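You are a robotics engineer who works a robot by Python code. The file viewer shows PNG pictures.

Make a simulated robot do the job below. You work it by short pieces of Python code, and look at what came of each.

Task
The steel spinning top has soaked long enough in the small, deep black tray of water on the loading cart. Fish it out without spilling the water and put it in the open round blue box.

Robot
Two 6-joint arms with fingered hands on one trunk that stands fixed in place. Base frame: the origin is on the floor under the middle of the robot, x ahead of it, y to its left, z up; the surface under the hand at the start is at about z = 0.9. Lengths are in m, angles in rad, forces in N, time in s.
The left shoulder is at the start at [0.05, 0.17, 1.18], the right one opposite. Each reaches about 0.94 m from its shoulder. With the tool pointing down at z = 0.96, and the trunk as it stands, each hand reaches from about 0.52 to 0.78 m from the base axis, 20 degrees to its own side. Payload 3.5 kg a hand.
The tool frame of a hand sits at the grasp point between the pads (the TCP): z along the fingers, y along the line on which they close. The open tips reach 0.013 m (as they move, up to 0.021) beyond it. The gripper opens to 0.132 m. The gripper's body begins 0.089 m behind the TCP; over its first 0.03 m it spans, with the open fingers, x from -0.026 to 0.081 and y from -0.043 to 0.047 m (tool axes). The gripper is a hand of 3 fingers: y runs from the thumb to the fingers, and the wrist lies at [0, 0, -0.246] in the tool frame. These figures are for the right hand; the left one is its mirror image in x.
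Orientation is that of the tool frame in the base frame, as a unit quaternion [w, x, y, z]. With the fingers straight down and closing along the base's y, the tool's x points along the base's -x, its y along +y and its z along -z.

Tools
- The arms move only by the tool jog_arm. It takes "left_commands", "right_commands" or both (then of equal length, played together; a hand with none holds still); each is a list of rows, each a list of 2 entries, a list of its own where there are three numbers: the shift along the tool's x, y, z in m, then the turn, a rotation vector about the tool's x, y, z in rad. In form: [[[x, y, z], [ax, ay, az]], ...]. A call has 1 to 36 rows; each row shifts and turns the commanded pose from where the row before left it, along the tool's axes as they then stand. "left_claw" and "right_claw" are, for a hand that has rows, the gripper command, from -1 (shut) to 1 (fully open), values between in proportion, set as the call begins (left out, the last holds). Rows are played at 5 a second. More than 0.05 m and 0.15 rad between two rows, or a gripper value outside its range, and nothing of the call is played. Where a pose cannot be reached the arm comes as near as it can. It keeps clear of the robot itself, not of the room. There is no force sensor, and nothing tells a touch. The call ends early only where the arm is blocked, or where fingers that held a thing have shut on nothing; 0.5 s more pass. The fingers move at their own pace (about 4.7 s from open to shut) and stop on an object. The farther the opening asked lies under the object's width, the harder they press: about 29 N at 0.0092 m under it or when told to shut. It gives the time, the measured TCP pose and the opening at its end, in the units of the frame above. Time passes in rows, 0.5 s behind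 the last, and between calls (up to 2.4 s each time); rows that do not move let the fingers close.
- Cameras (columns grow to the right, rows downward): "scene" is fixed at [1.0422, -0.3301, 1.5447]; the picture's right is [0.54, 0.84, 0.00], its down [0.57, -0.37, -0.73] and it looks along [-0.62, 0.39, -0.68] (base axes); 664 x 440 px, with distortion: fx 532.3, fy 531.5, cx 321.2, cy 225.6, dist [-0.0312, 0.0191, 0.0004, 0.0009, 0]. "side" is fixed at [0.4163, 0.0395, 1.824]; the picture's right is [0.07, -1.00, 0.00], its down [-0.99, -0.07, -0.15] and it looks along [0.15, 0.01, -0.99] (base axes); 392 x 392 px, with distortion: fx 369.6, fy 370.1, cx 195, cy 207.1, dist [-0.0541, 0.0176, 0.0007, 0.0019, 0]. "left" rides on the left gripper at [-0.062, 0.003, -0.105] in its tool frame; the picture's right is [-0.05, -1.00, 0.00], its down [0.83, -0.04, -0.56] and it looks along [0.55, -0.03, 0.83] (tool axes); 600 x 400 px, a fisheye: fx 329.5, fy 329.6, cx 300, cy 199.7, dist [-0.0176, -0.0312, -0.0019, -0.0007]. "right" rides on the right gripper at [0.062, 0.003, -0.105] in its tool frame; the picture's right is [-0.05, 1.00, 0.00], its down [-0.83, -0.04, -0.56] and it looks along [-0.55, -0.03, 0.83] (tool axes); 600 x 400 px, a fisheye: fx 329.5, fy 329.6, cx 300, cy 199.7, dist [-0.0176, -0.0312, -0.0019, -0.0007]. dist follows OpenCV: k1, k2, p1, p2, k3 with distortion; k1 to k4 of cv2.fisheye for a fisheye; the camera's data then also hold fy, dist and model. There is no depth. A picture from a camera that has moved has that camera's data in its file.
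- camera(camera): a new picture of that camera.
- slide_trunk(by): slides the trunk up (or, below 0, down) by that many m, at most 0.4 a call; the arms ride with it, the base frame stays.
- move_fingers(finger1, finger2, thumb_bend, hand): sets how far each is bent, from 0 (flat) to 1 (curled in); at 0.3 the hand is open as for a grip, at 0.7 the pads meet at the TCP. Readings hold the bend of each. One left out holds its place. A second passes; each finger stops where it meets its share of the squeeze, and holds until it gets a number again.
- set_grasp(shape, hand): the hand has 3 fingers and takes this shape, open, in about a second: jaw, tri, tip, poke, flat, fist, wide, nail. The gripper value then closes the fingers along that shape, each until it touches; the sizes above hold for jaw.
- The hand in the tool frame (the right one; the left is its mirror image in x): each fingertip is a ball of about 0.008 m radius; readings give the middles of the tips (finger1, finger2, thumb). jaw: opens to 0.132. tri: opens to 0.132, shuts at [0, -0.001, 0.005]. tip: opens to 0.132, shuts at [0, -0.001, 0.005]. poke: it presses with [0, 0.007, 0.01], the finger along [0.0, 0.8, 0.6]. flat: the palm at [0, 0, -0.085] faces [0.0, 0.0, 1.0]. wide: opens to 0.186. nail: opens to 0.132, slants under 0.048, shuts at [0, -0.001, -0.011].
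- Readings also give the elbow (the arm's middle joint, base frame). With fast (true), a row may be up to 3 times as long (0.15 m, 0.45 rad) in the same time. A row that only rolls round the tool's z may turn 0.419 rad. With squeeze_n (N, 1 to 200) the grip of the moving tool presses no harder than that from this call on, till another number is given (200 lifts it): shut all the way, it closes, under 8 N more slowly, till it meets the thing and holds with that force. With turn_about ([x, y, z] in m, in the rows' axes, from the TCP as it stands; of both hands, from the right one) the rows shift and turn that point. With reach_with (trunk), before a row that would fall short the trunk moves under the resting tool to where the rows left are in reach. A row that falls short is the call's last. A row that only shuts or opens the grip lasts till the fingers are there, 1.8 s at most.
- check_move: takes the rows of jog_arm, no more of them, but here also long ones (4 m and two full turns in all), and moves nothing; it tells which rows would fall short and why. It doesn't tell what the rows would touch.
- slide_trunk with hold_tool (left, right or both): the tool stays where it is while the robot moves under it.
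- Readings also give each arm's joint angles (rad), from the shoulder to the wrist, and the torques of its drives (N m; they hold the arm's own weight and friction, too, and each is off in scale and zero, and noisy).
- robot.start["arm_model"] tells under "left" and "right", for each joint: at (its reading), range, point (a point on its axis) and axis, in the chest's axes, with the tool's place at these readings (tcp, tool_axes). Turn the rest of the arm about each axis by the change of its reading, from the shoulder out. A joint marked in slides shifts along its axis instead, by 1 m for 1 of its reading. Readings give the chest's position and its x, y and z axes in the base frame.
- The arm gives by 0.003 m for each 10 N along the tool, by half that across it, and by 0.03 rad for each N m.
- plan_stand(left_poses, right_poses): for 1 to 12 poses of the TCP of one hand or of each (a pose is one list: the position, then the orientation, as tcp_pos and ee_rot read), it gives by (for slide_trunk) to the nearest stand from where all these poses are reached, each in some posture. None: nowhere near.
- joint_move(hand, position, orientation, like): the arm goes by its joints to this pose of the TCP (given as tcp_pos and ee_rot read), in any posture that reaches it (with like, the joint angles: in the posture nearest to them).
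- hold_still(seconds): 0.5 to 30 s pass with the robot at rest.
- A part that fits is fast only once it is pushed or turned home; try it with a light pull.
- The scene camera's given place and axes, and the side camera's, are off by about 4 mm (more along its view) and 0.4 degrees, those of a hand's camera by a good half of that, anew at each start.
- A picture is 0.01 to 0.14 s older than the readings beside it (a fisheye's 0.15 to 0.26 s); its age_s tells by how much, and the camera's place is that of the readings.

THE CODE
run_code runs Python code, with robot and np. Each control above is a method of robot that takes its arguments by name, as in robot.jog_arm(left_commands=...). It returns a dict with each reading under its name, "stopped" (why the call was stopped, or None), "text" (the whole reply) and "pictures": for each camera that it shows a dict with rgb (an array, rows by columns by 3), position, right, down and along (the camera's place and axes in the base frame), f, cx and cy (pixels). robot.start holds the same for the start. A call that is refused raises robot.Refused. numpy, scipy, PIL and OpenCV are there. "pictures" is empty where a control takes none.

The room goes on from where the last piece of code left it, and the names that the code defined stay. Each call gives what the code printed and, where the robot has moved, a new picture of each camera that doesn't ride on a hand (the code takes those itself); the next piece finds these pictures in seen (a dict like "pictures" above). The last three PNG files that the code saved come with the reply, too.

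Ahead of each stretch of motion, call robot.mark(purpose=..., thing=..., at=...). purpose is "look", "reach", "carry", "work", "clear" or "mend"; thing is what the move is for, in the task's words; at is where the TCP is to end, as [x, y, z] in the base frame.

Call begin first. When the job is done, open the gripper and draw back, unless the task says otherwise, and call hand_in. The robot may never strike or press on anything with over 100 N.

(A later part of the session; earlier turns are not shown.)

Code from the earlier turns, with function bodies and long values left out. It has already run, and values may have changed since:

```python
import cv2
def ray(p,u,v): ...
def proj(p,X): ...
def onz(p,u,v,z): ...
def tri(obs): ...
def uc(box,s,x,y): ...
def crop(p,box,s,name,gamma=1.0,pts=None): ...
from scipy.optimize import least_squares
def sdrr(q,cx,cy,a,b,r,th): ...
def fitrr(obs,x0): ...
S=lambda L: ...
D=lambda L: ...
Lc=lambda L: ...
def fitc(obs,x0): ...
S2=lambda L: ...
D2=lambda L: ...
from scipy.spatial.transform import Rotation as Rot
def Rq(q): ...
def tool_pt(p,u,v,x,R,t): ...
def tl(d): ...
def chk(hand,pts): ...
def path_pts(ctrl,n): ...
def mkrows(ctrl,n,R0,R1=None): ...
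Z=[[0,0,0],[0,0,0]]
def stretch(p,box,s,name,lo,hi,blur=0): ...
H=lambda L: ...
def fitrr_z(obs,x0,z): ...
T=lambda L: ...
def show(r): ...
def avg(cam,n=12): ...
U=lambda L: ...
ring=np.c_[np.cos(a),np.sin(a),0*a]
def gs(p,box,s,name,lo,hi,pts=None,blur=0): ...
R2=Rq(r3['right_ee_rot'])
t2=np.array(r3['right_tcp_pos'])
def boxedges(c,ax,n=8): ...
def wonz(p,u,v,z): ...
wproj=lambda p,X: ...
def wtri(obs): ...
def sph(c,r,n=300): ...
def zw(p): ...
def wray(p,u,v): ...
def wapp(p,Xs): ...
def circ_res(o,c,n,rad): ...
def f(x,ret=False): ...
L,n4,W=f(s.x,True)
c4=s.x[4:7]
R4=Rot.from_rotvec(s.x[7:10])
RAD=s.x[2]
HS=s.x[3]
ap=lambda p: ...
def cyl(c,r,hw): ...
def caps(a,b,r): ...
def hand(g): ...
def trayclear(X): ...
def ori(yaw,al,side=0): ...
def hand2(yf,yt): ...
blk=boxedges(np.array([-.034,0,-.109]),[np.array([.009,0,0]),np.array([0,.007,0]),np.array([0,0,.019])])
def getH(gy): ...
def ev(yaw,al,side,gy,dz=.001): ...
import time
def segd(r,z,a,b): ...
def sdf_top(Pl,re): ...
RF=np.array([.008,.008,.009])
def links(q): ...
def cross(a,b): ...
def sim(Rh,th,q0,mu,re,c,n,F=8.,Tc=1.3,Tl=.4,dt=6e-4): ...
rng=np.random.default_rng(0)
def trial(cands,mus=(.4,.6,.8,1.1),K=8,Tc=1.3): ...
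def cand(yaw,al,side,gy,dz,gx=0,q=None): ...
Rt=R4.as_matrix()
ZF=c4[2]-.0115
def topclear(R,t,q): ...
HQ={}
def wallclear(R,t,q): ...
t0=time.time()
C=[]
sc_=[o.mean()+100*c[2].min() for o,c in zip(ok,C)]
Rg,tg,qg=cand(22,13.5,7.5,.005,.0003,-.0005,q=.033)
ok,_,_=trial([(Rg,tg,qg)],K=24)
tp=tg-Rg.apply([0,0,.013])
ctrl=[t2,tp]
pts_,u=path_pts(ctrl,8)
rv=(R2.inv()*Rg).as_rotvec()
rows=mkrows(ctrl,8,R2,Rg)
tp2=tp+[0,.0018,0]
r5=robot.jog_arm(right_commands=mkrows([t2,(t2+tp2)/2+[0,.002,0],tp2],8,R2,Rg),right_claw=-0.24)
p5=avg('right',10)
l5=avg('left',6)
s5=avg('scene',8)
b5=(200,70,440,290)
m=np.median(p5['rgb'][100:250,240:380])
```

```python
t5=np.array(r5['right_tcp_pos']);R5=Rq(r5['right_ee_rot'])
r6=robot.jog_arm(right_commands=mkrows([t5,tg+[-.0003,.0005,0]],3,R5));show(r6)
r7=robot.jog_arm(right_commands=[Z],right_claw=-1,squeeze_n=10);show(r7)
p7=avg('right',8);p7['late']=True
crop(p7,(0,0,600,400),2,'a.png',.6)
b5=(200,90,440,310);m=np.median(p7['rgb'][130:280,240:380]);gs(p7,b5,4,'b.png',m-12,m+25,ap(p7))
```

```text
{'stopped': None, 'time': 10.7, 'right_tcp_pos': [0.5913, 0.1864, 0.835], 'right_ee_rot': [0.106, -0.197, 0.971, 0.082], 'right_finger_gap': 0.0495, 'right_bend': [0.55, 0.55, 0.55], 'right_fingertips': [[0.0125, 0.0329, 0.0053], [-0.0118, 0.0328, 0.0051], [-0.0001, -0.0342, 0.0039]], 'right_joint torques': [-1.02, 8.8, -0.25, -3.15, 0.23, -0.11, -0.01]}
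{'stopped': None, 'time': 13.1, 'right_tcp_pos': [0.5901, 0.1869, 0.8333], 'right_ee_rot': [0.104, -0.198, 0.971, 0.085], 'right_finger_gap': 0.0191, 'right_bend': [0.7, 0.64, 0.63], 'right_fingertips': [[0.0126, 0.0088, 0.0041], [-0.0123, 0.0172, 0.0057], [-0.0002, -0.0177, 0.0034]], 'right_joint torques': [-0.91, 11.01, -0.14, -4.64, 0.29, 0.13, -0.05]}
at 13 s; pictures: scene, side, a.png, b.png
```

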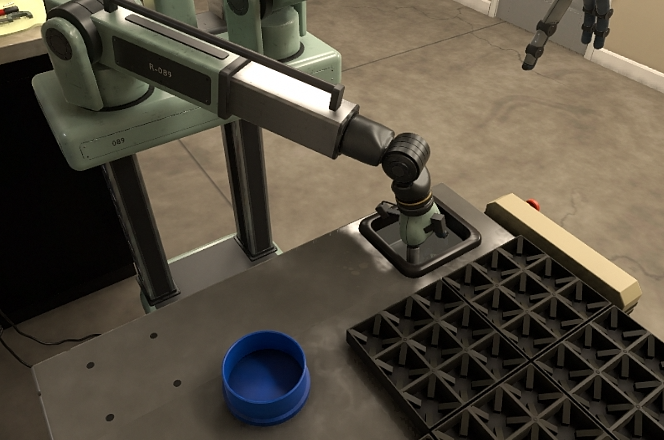

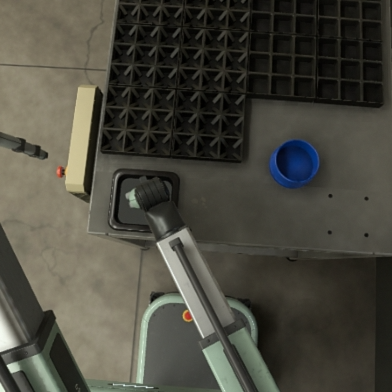

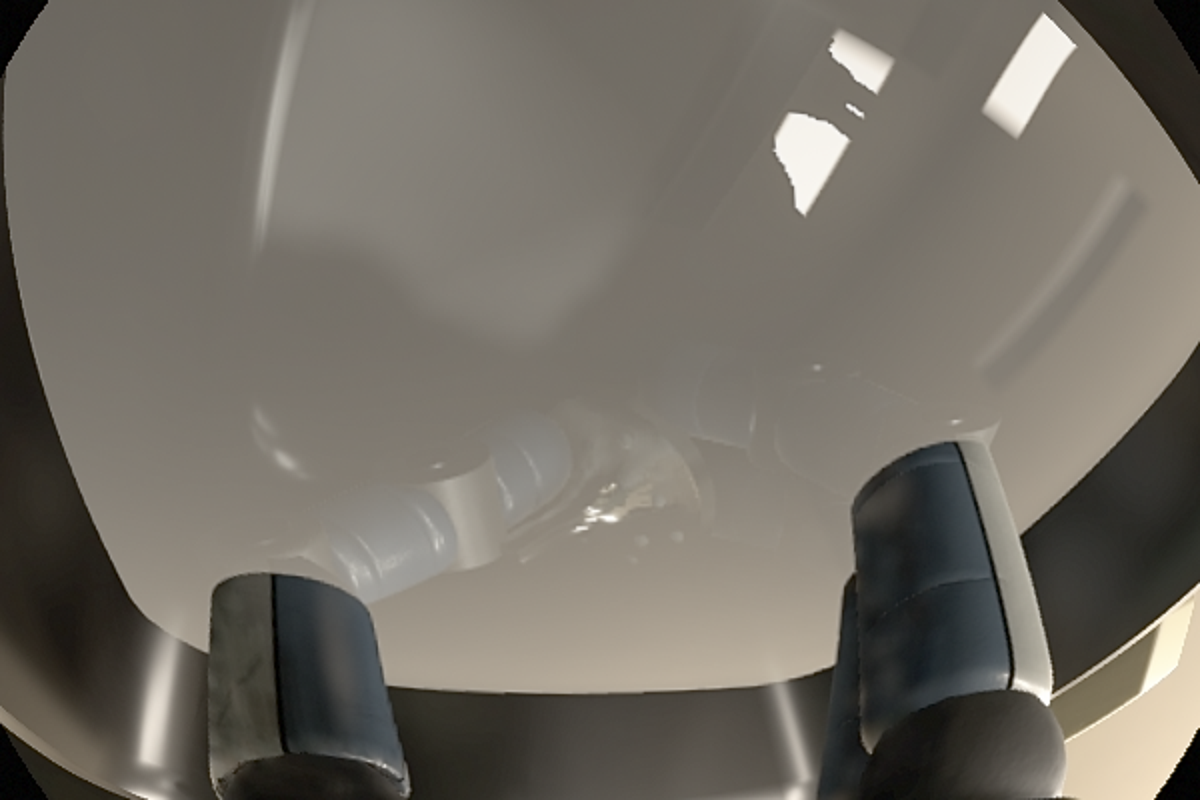

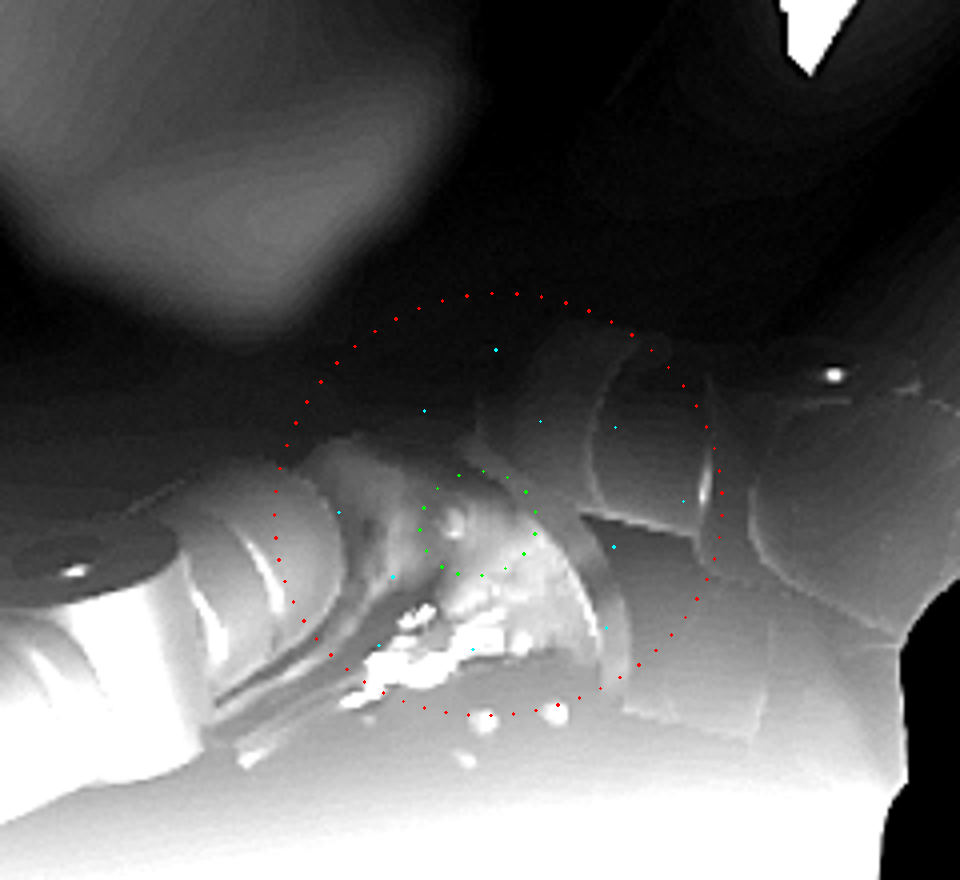

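```python
p7=avg('right',16);p7['late']=True
b7=(220,160,400,310)
def local(p,box,s,name,sig=14,gain=9,pts=None):
    q=dict(p);a=p['rgb'].astype(np.float32);g=cv2.medianBlur(a.astype(np.uint8),41).astype(np.float32);g=cv2.GaussianBlur(g,(0,0),sig)
    q['rgb']=np.clip(120+110*np.tanh((a-g)*gain/110),0,255);crop(q,box,s,name,1,pts)
local(p7,b7,6,'a.png')
stretch(p7,b7,6,'b.png',55,130)
l7=avg('left',8);l7['late']=True
stretch(l7,(400,30,520,150),8,'c.png',40,90)
```

```text
at 13 s; pictures: a.png, b.png, c.png
```

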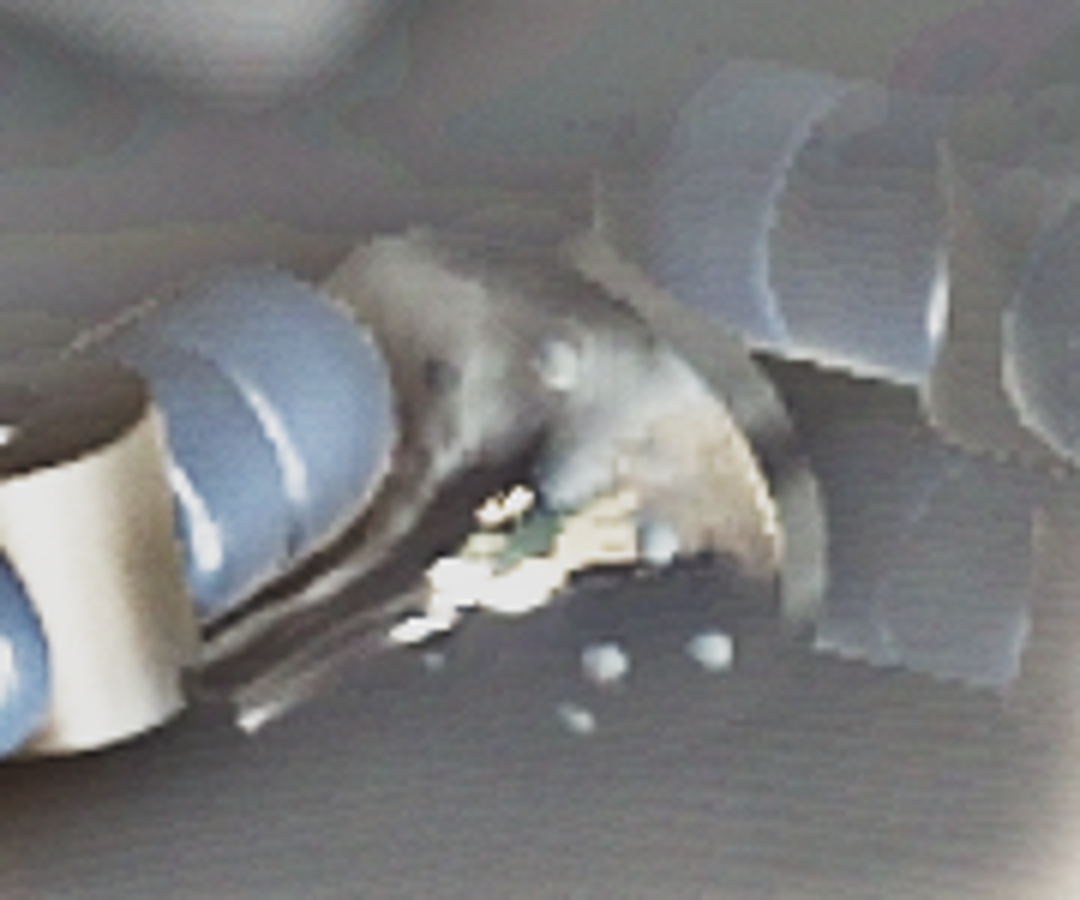

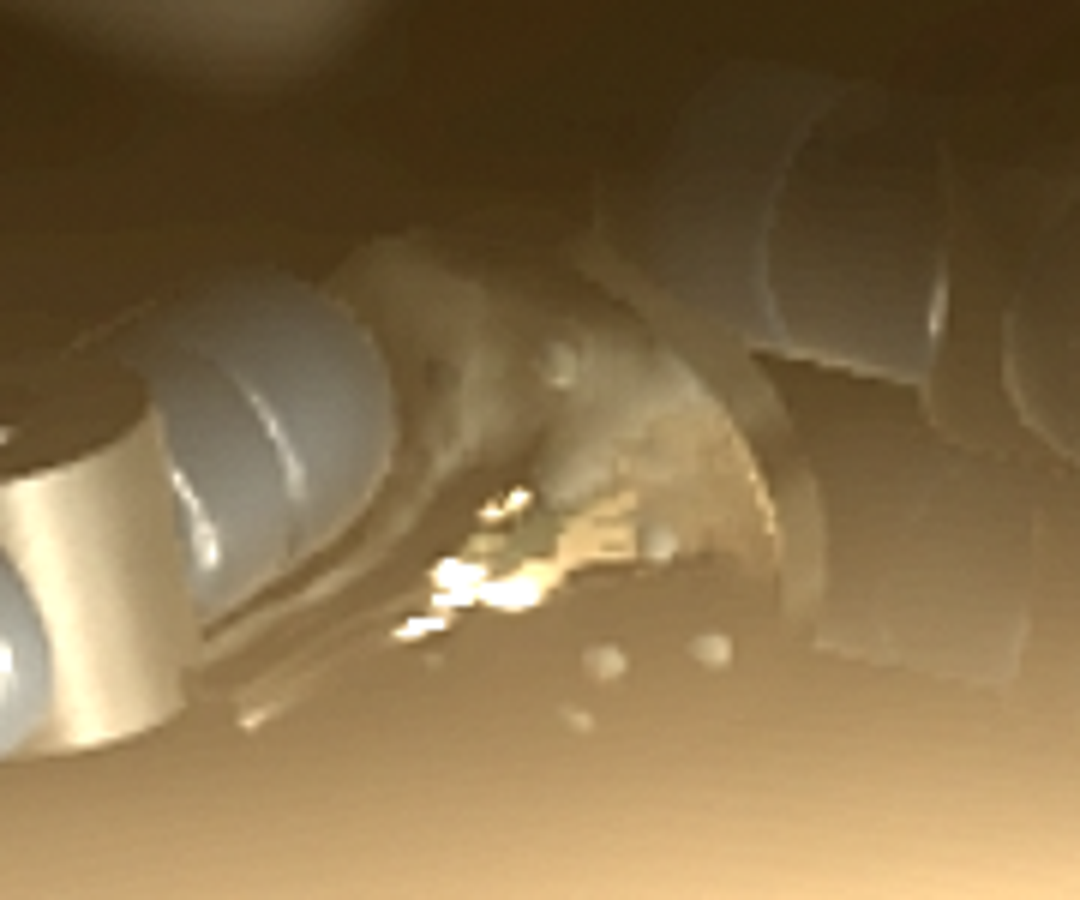

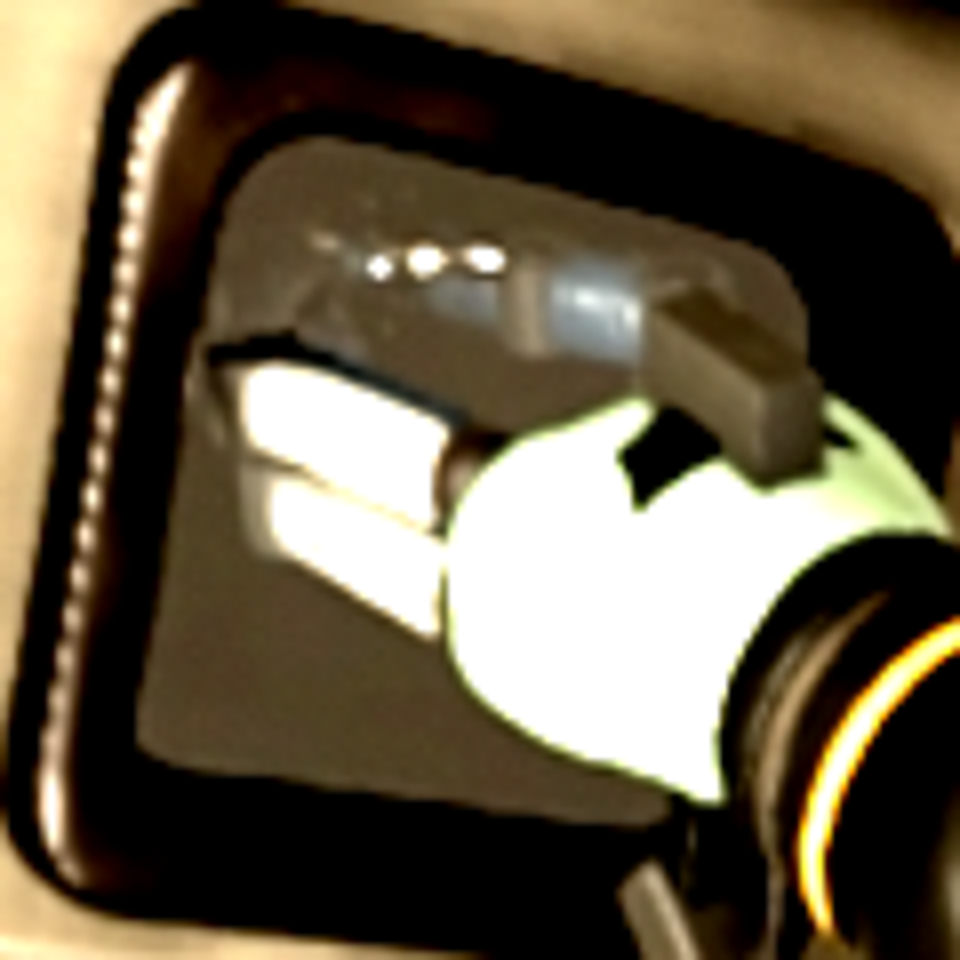

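```python
t7=np.array(r7['right_tcp_pos']);R7=Rq(r7['right_ee_rot'])
robot.mark(purpose="carry",thing="steel spinning top",at=[.57,.18,.95])
r8=robot.jog_arm(right_commands=mkrows([t7,t7+[-.005,-.002,.022]],5,R7));show(r8)
p8=avg('right',10);p8['late']=True
local(p8,b7,6,'a.png');crop(p8,(0,0,600,400),2,'b.png',.6)
l8=avg('left',6);stretch(l8,(400,30,520,150),8,'c.png',40,90)
```

```text
{'stopped': 'stopped in row 5 (right hand): the held thing left the tool; the commanded pose is now the measured one', 'time': 14.9, 'right_tcp_pos': [0.5861, 0.1858, 0.8552], 'right_ee_rot': [0.104, -0.198, 0.971, 0.085], 'right_finger_gap': 0.0012, 'right_bend': [0.71, 0.68, 0.69], 'right_fingertips': [[0.0115, 0.004, 0.0054], [-0.0122, 0.0116, 0.0067], [-0.0005, -0.0119, 0.0041]], 'right_joint torques': [0.03, 11.77, -0.18, -3.68, 0.0, 0.23, -0.07]}
at 15 s; pictures: scene, side, a.png, b.png, c.png
```

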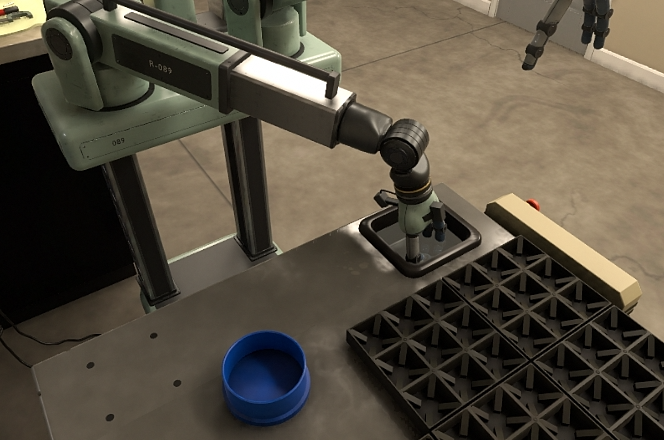

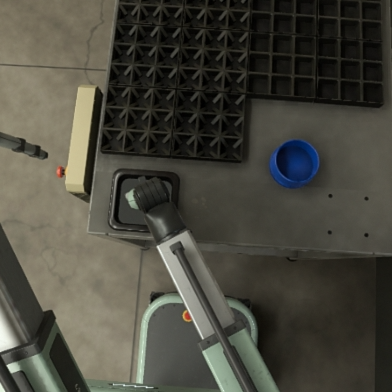

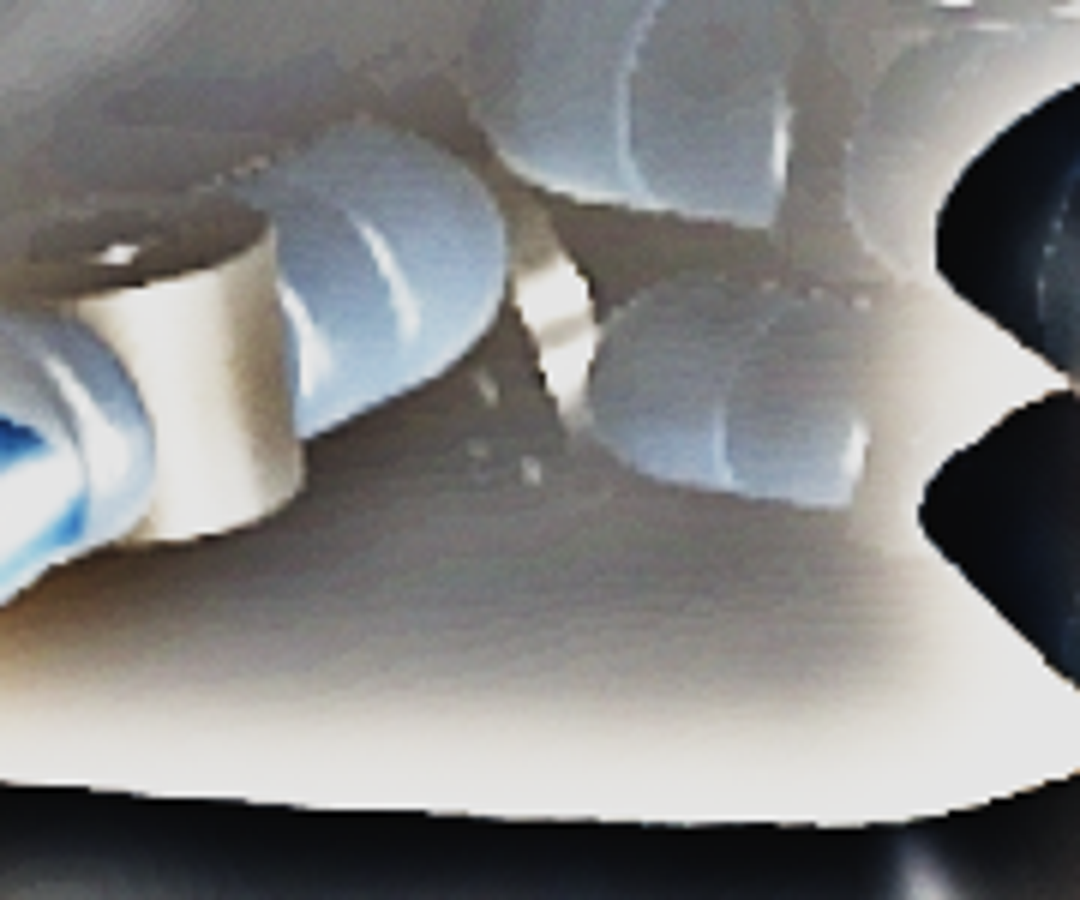

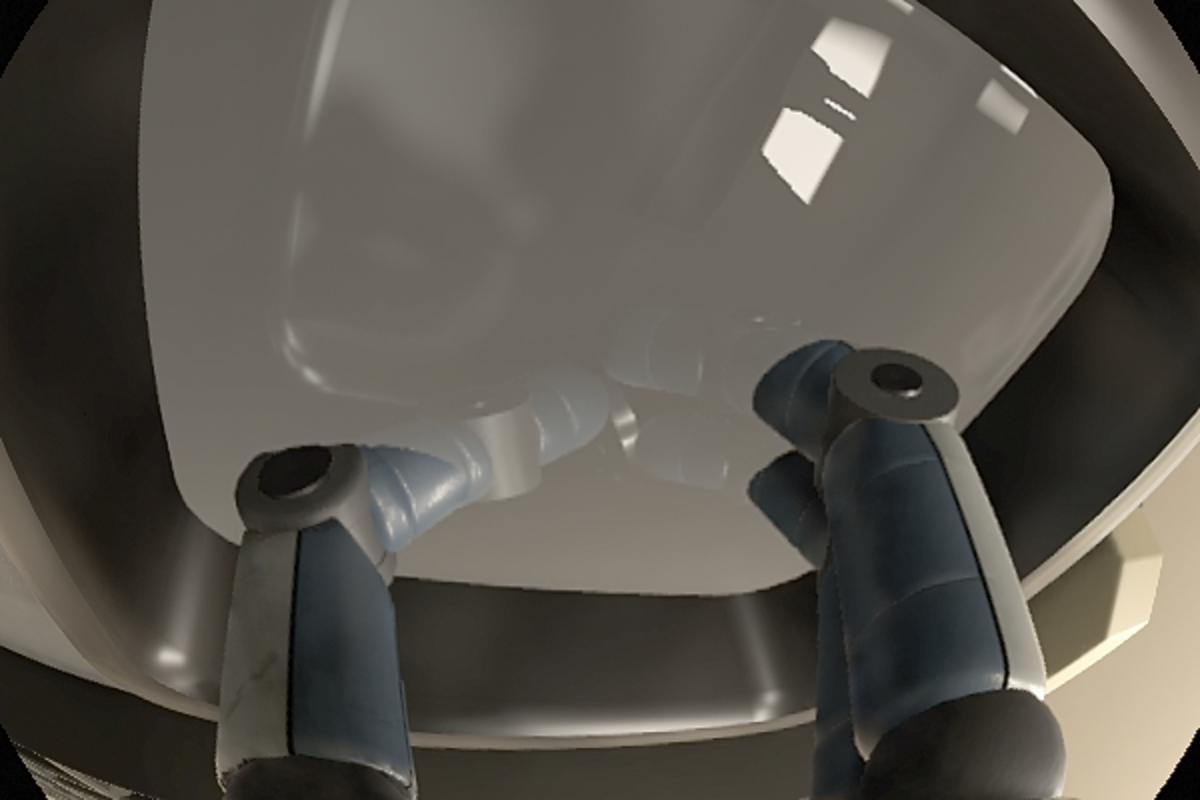

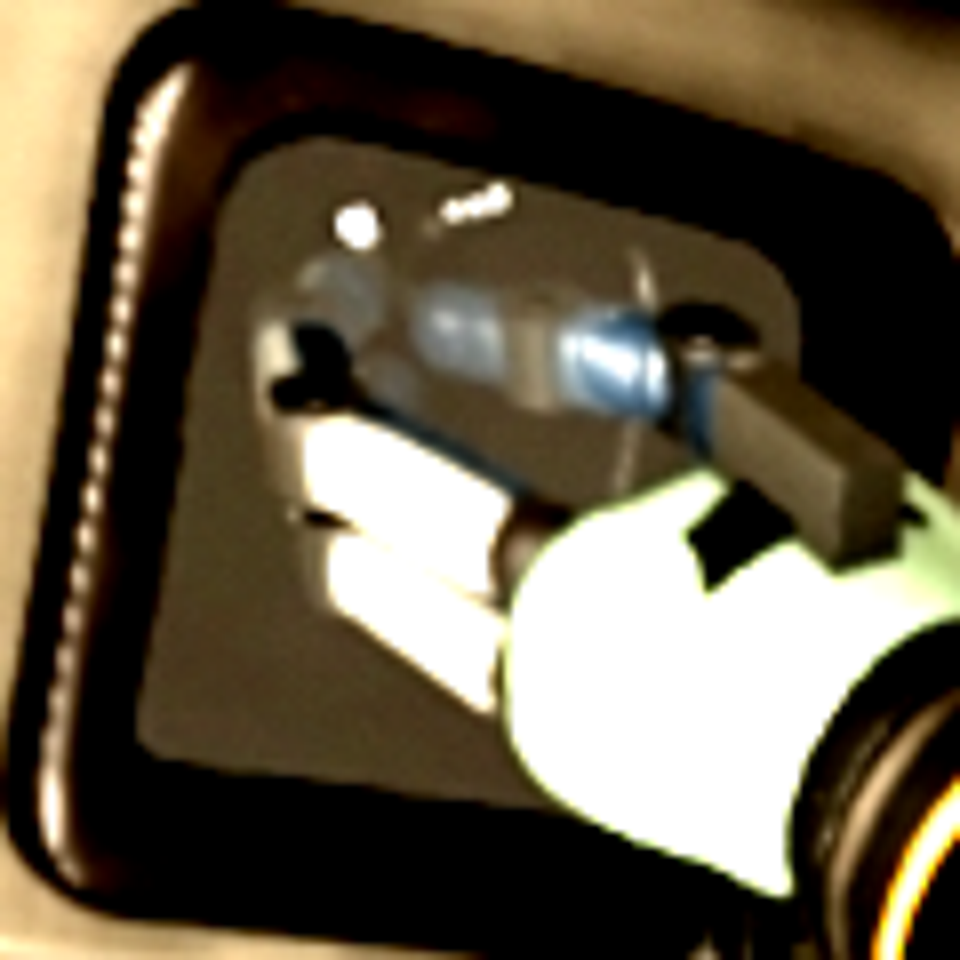

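```python
t8=np.array(r8['right_tcp_pos']);R8=Rq(r8['right_ee_rot'])
print(wallclear(R8,t8,[.033,.033,.034]))
robot.mark(purpose="mend",thing="steel spinning top",at=t8.tolist())
r9=robot.jog_arm(right_commands=[Z],right_claw=-0.24);show(r9)
def snap():
    p=avg('right',14);p['late']=True;l=avg('left',14);l['late']=True
    s=avg('scene',6);s['late']=True;s['cx']-=.5;s['cy']+=1.7;return p,l,s
p9,l9,s9=snap()
b9=(200,130,380,280)
local(p9,b9,6,'a.png');crop(p9,(0,0,600,400),2,'b.png',.6)
stretch(l9,(410,35,490,105),12,'c.png',45,80)
```

```text
[0.00297826 0.00531596 0.02313052 0.01877671 0.0415584 ]
{'stopped': None, 'time': 15.9, 'right_tcp_pos': [0.5862, 0.1857, 0.8548], 'right_ee_rot': [0.104, -0.198, 0.971, 0.085], 'right_finger_gap': 0.0503, 'right_bend': [0.55, 0.55, 0.55], 'right_fingertips': [[0.0123, 0.0326, 0.0049], [-0.0117, 0.033, 0.005], [-0.0003, -0.0346, 0.0049]], 'right_joint torques': [-0.35, 12.08, -0.32, -4.22, 0.1, 0.18, -0.05]}
at 16 s; pictures: scene, side, a.png, b.png, c.png
```

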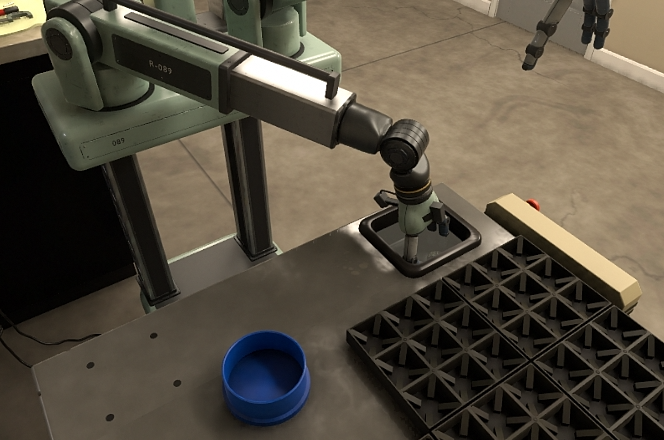

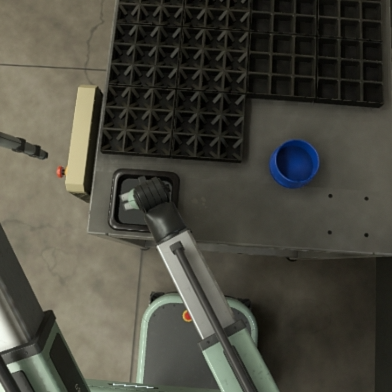

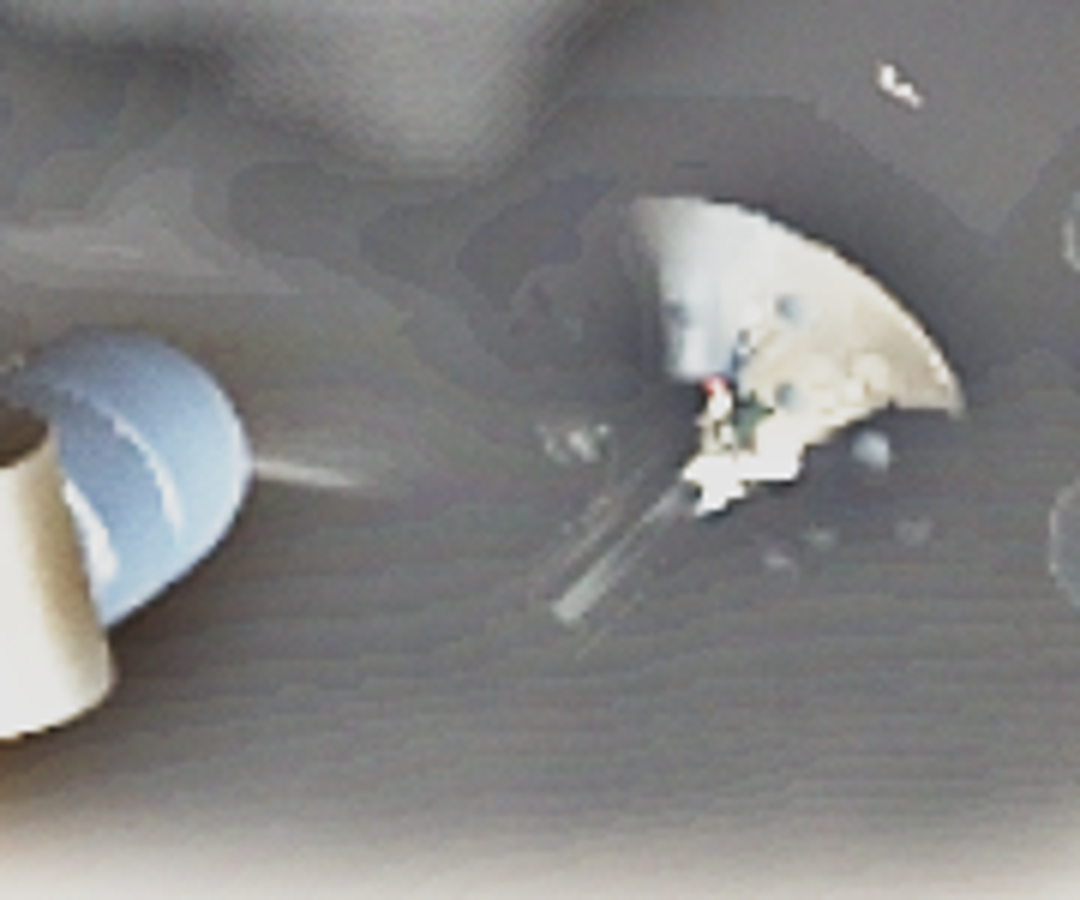

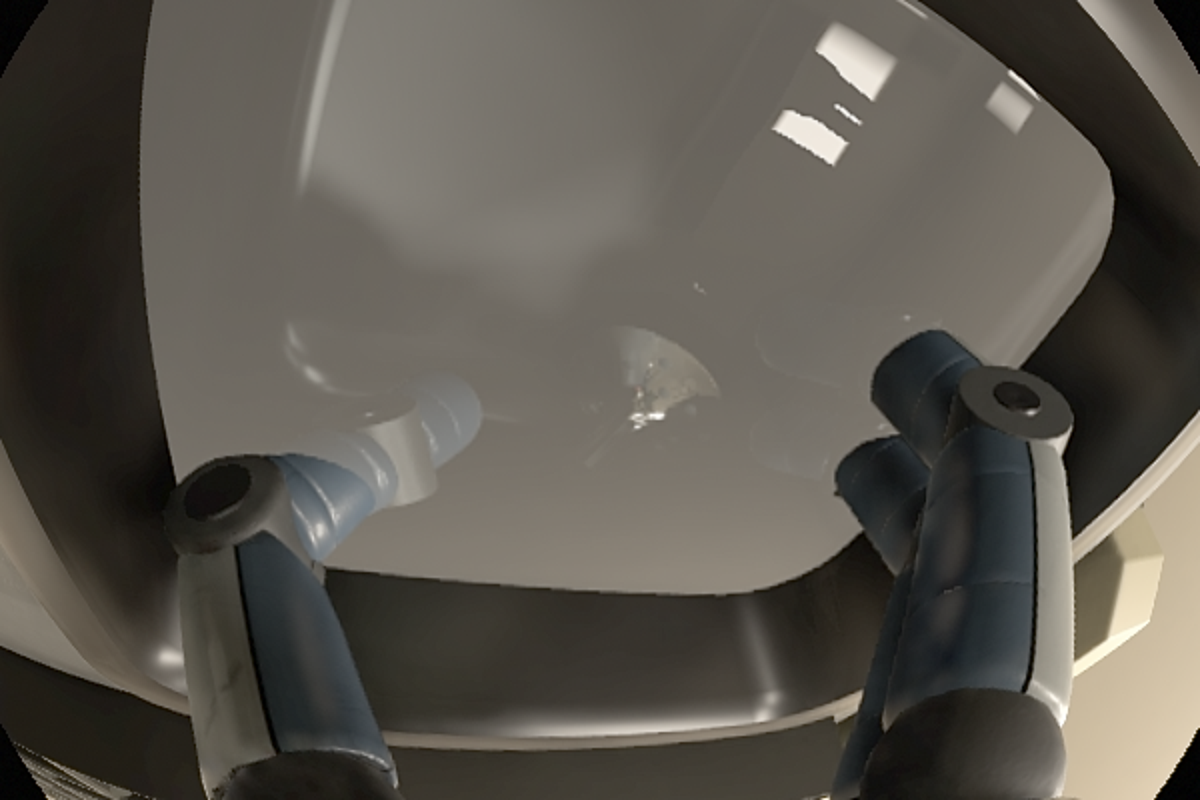

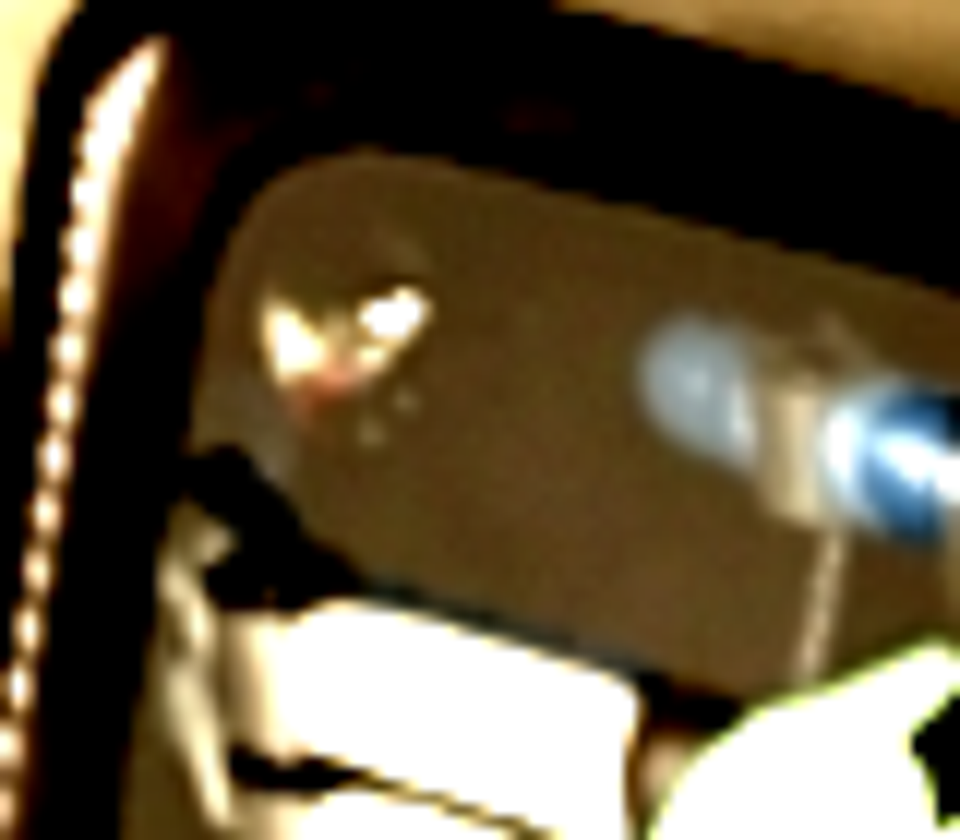

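```python
r10=robot.hold_still(seconds=1.5);show(r10)
p10,l10,s10=snap()
local(p10,b9,6,'a.png',gain=14)
m=np.median(p10['rgb'][160:240,280:370]);gs(p10,b9,6,'b.png',m-6,m+9)
m=l10['rgb'][75:78,455:460].mean();gs(l10,(410,35,490,105),12,'c.png',m-6,m+14)
```

```text
{'stopped': None, 'time': 17.4, 'right_tcp_pos': [0.5862, 0.1857, 0.8548], 'right_ee_rot': [0.104, -0.198, 0.971, 0.085], 'right_finger_gap': 0.0504, 'right_bend': [0.55, 0.55, 0.55], 'right_fingertips': [[0.0123, 0.0326, 0.0049], [-0.0117, 0.033, 0.005], [-0.0003, -0.0346, 0.0049]], 'right_joint torques': [-0.44, 12.15, -0.18, -4.33, 0.1, 0.14, -0.05]}
at 17 s; pictures: scene, side, a.png, b.png, c.png
```

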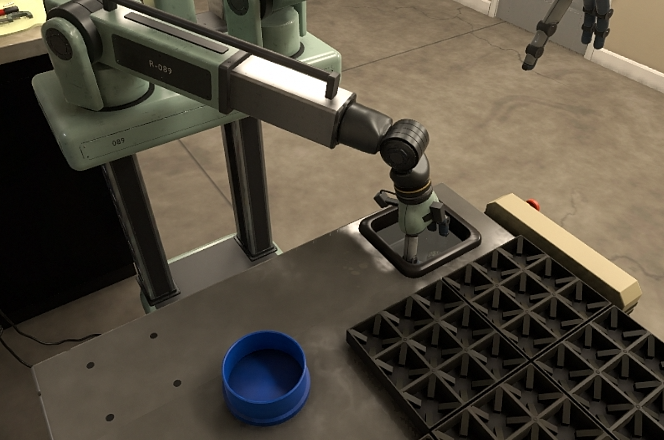

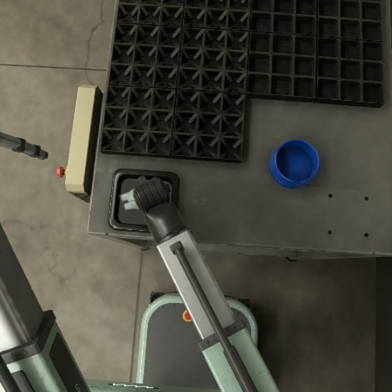

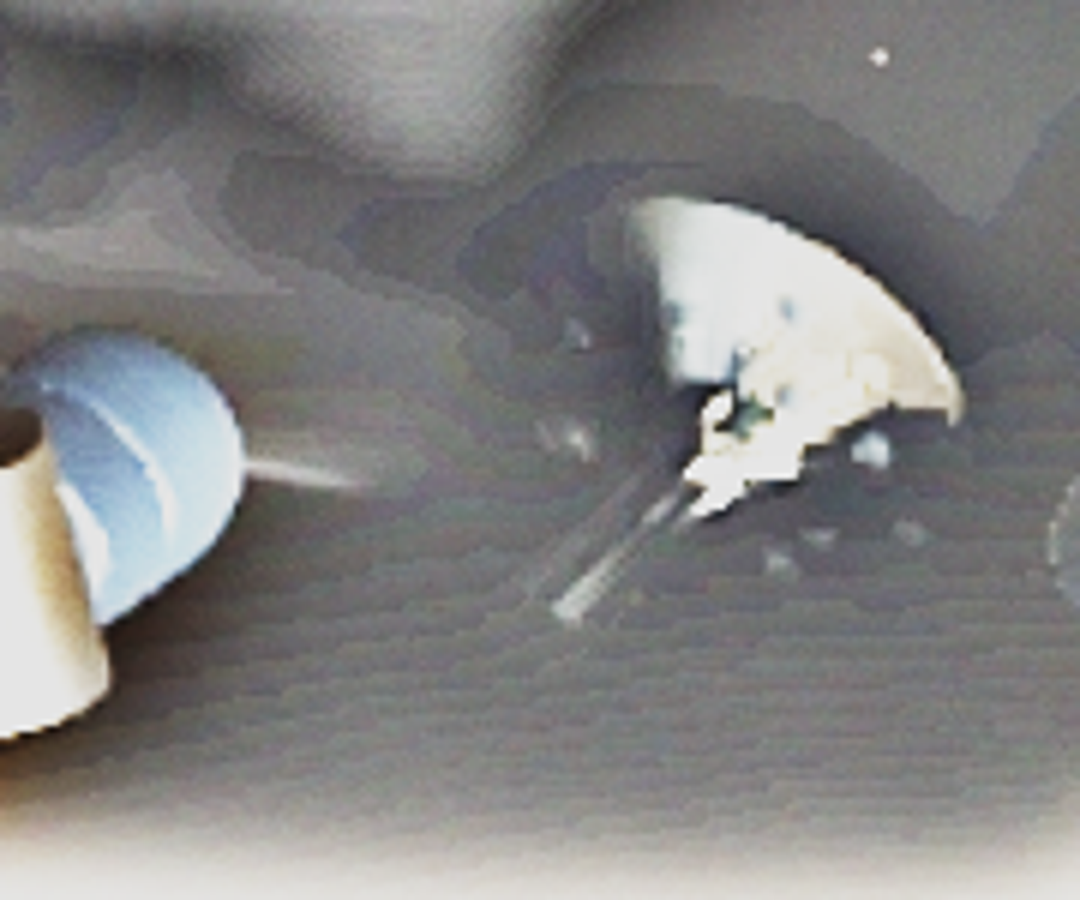

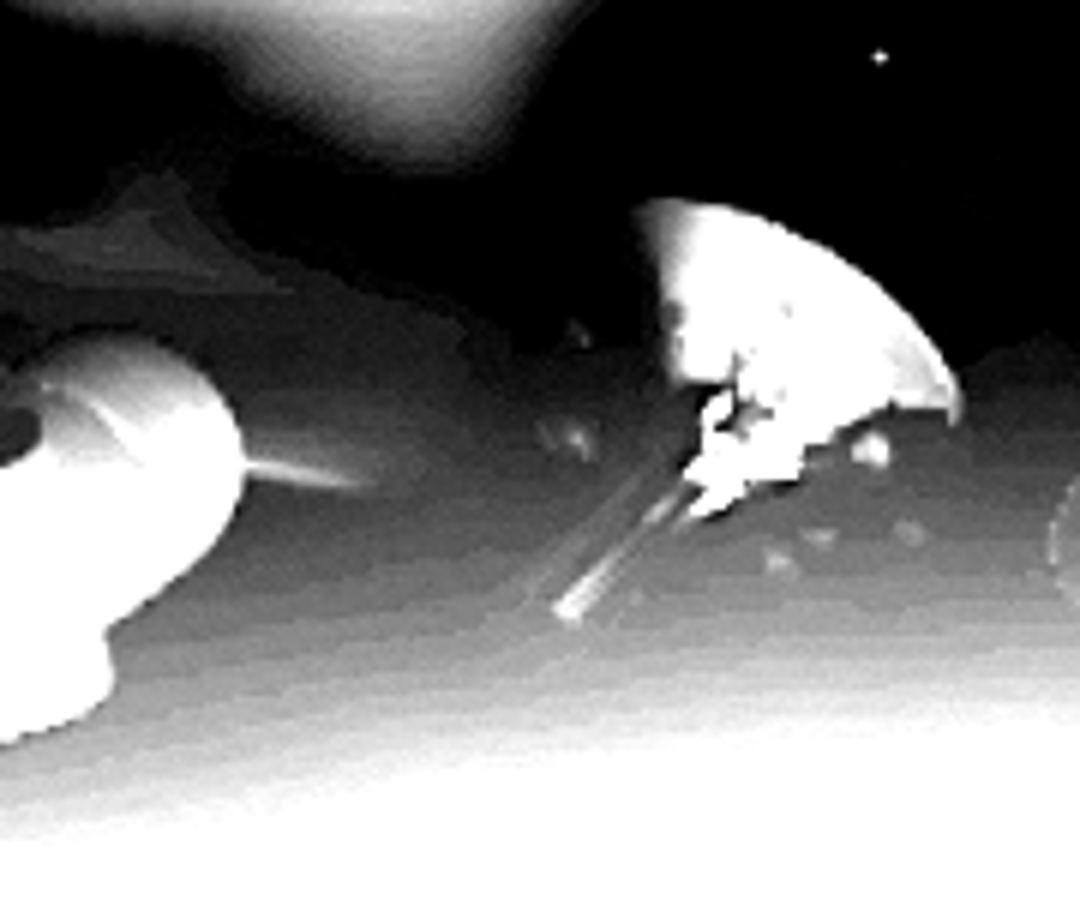

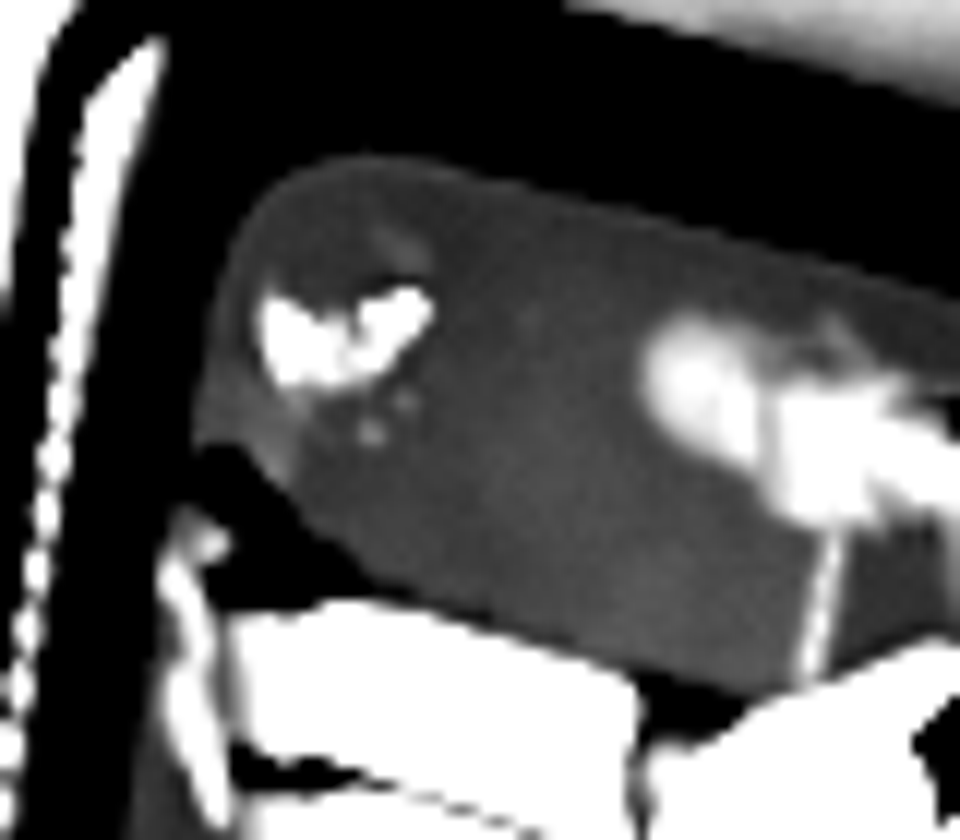

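```python
V=lambda L:[(p10,*uc(b9,6,*q)) for q in L]
rim10=V([(645,199),(700,201),(760,218),(820,245),(880,290),(930,345),(960,405)])
st10=V([(562,612)])[0];ax10=V([(695,482)])[0]
BL=R4.inv().apply(W-c4)
def nvec(ti,az): return np.array([np.sin(ti)*np.cos(az),np.sin(ti)*np.sin(az),np.cos(ti)])
def f(x):
    c=x[:3];n=nvec(x[3],x[4]);res=[circ_res(o,c,n,RAD)*2200 for o in rim10]
    res+=list((wproj(p10,c+n*HS)[0]-st10[1:])*.4)
    O,d=wray(*ax10);m=np.cross(d,n);res.append((c-O)@m/np.linalg.norm(m)*800)
    res+=[(c[2]-.828)*500];return res
s=least_squares(f,[.6,.2,.828,.63,-.5],x_scale=[.01]*3+[.3]*2);print(s.x[:3].round(4),np.degrees(s.x[3:]),np.round(s.fun,1))
c10=s.x[:3];n10=nvec(*s.x[3:]);a_=np.cross([0,0,1],n10);Ra=Rot.from_rotvec(a_/np.linalg.norm(a_)*s.x[3])
bub=np.array([o[1:] for o in V([(578,333),(578,440),(675,315),(787,305),(783,398),(870,370),(872,450),(908,532),(820,538),(778,560)])])
best=sorted((np.linalg.norm(wproj(p10,c10+(Ra*Rot.from_euler('z',a,degrees=True)).apply(BL))[None]-bub[:,None],axis=2).min(1).mean(),a) for a in range(0,360,4))[:4];print(best)
Rb=Ra*Rot.from_euler('z',best[0][1],degrees=True)
def f2(x):
    c=x[:3];R=Rot.from_rotvec(x[3:])*Rb;n=R.apply([0,0,1]);res=[circ_res(o,c,n,RAD)*2200 for o in rim10]
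    res+=list((wproj(p10,c+n*HS)[0]-st10[1:])*.3)
    pp=wproj(p10,c+R.apply(BL));k=np.linalg.norm(pp[None]-bub[:,None],axis=2).argmin(1);res+=list((pp[k]-bub).ravel());return res
s=least_squares(f2,np.r_[c10,0,0,0],x_scale=[.01]*3+[.3]*3,loss='soft_l1');R10=Rot.from_rotvec(s.x[3:])*Rb;c10=s.x[:3];n10=R10.apply([0,0,1])
print(c10.round(4),n10.round(3),np.degrees(np.arccos(n10[2])),np.degrees(np.arctan2(n10[1],n10[0])),np.round(s.fun,1))
pt=[('red',c10+R10.apply(ring*RAD)),('lime',c10+R10.apply(ring[::4]*.004+[0,0,HS])),('cyan',c10+R10.apply(BL))]
local(p10,b9,6,'a.png',gain=10,pts=ap(p10));gs(l10,(410,35,490,105),12,'c.png',m-6,m+24,ap(l10))
```

```text
[0.6003 0.2005 0.8281] [ 25.98717409 -87.48306115] [ 1.   0.5 -0.4 -0.7 -0.8 -0.1  0.8 -0.3  0.4  1.   0.1]
[(np.float64(4.480071669159627), 336), (np.float64(4.857815339337448), 332), (np.float64(4.935431026195113), 340), (np.float64(5.462057865713794), 196)]
[0.5998 0.2032 0.8243] [ 0.267 -0.499  0.824] 34.49498680596719 -61.87125522884666 [ 0.2  0.1 -0.3 -0.2 -0.4 -0.1 -0.1 -1.7  1.5 -1.6  0.6  1.6 -1.5  1.3
  0.9  0.3 -0.5  0.1  1.4 -0.6 11.3 -0.9 -2.   0.2 -2.  -1.9 -0.9  0.3
  2.7]
at 17 s; pictures: a.png, c.png
```

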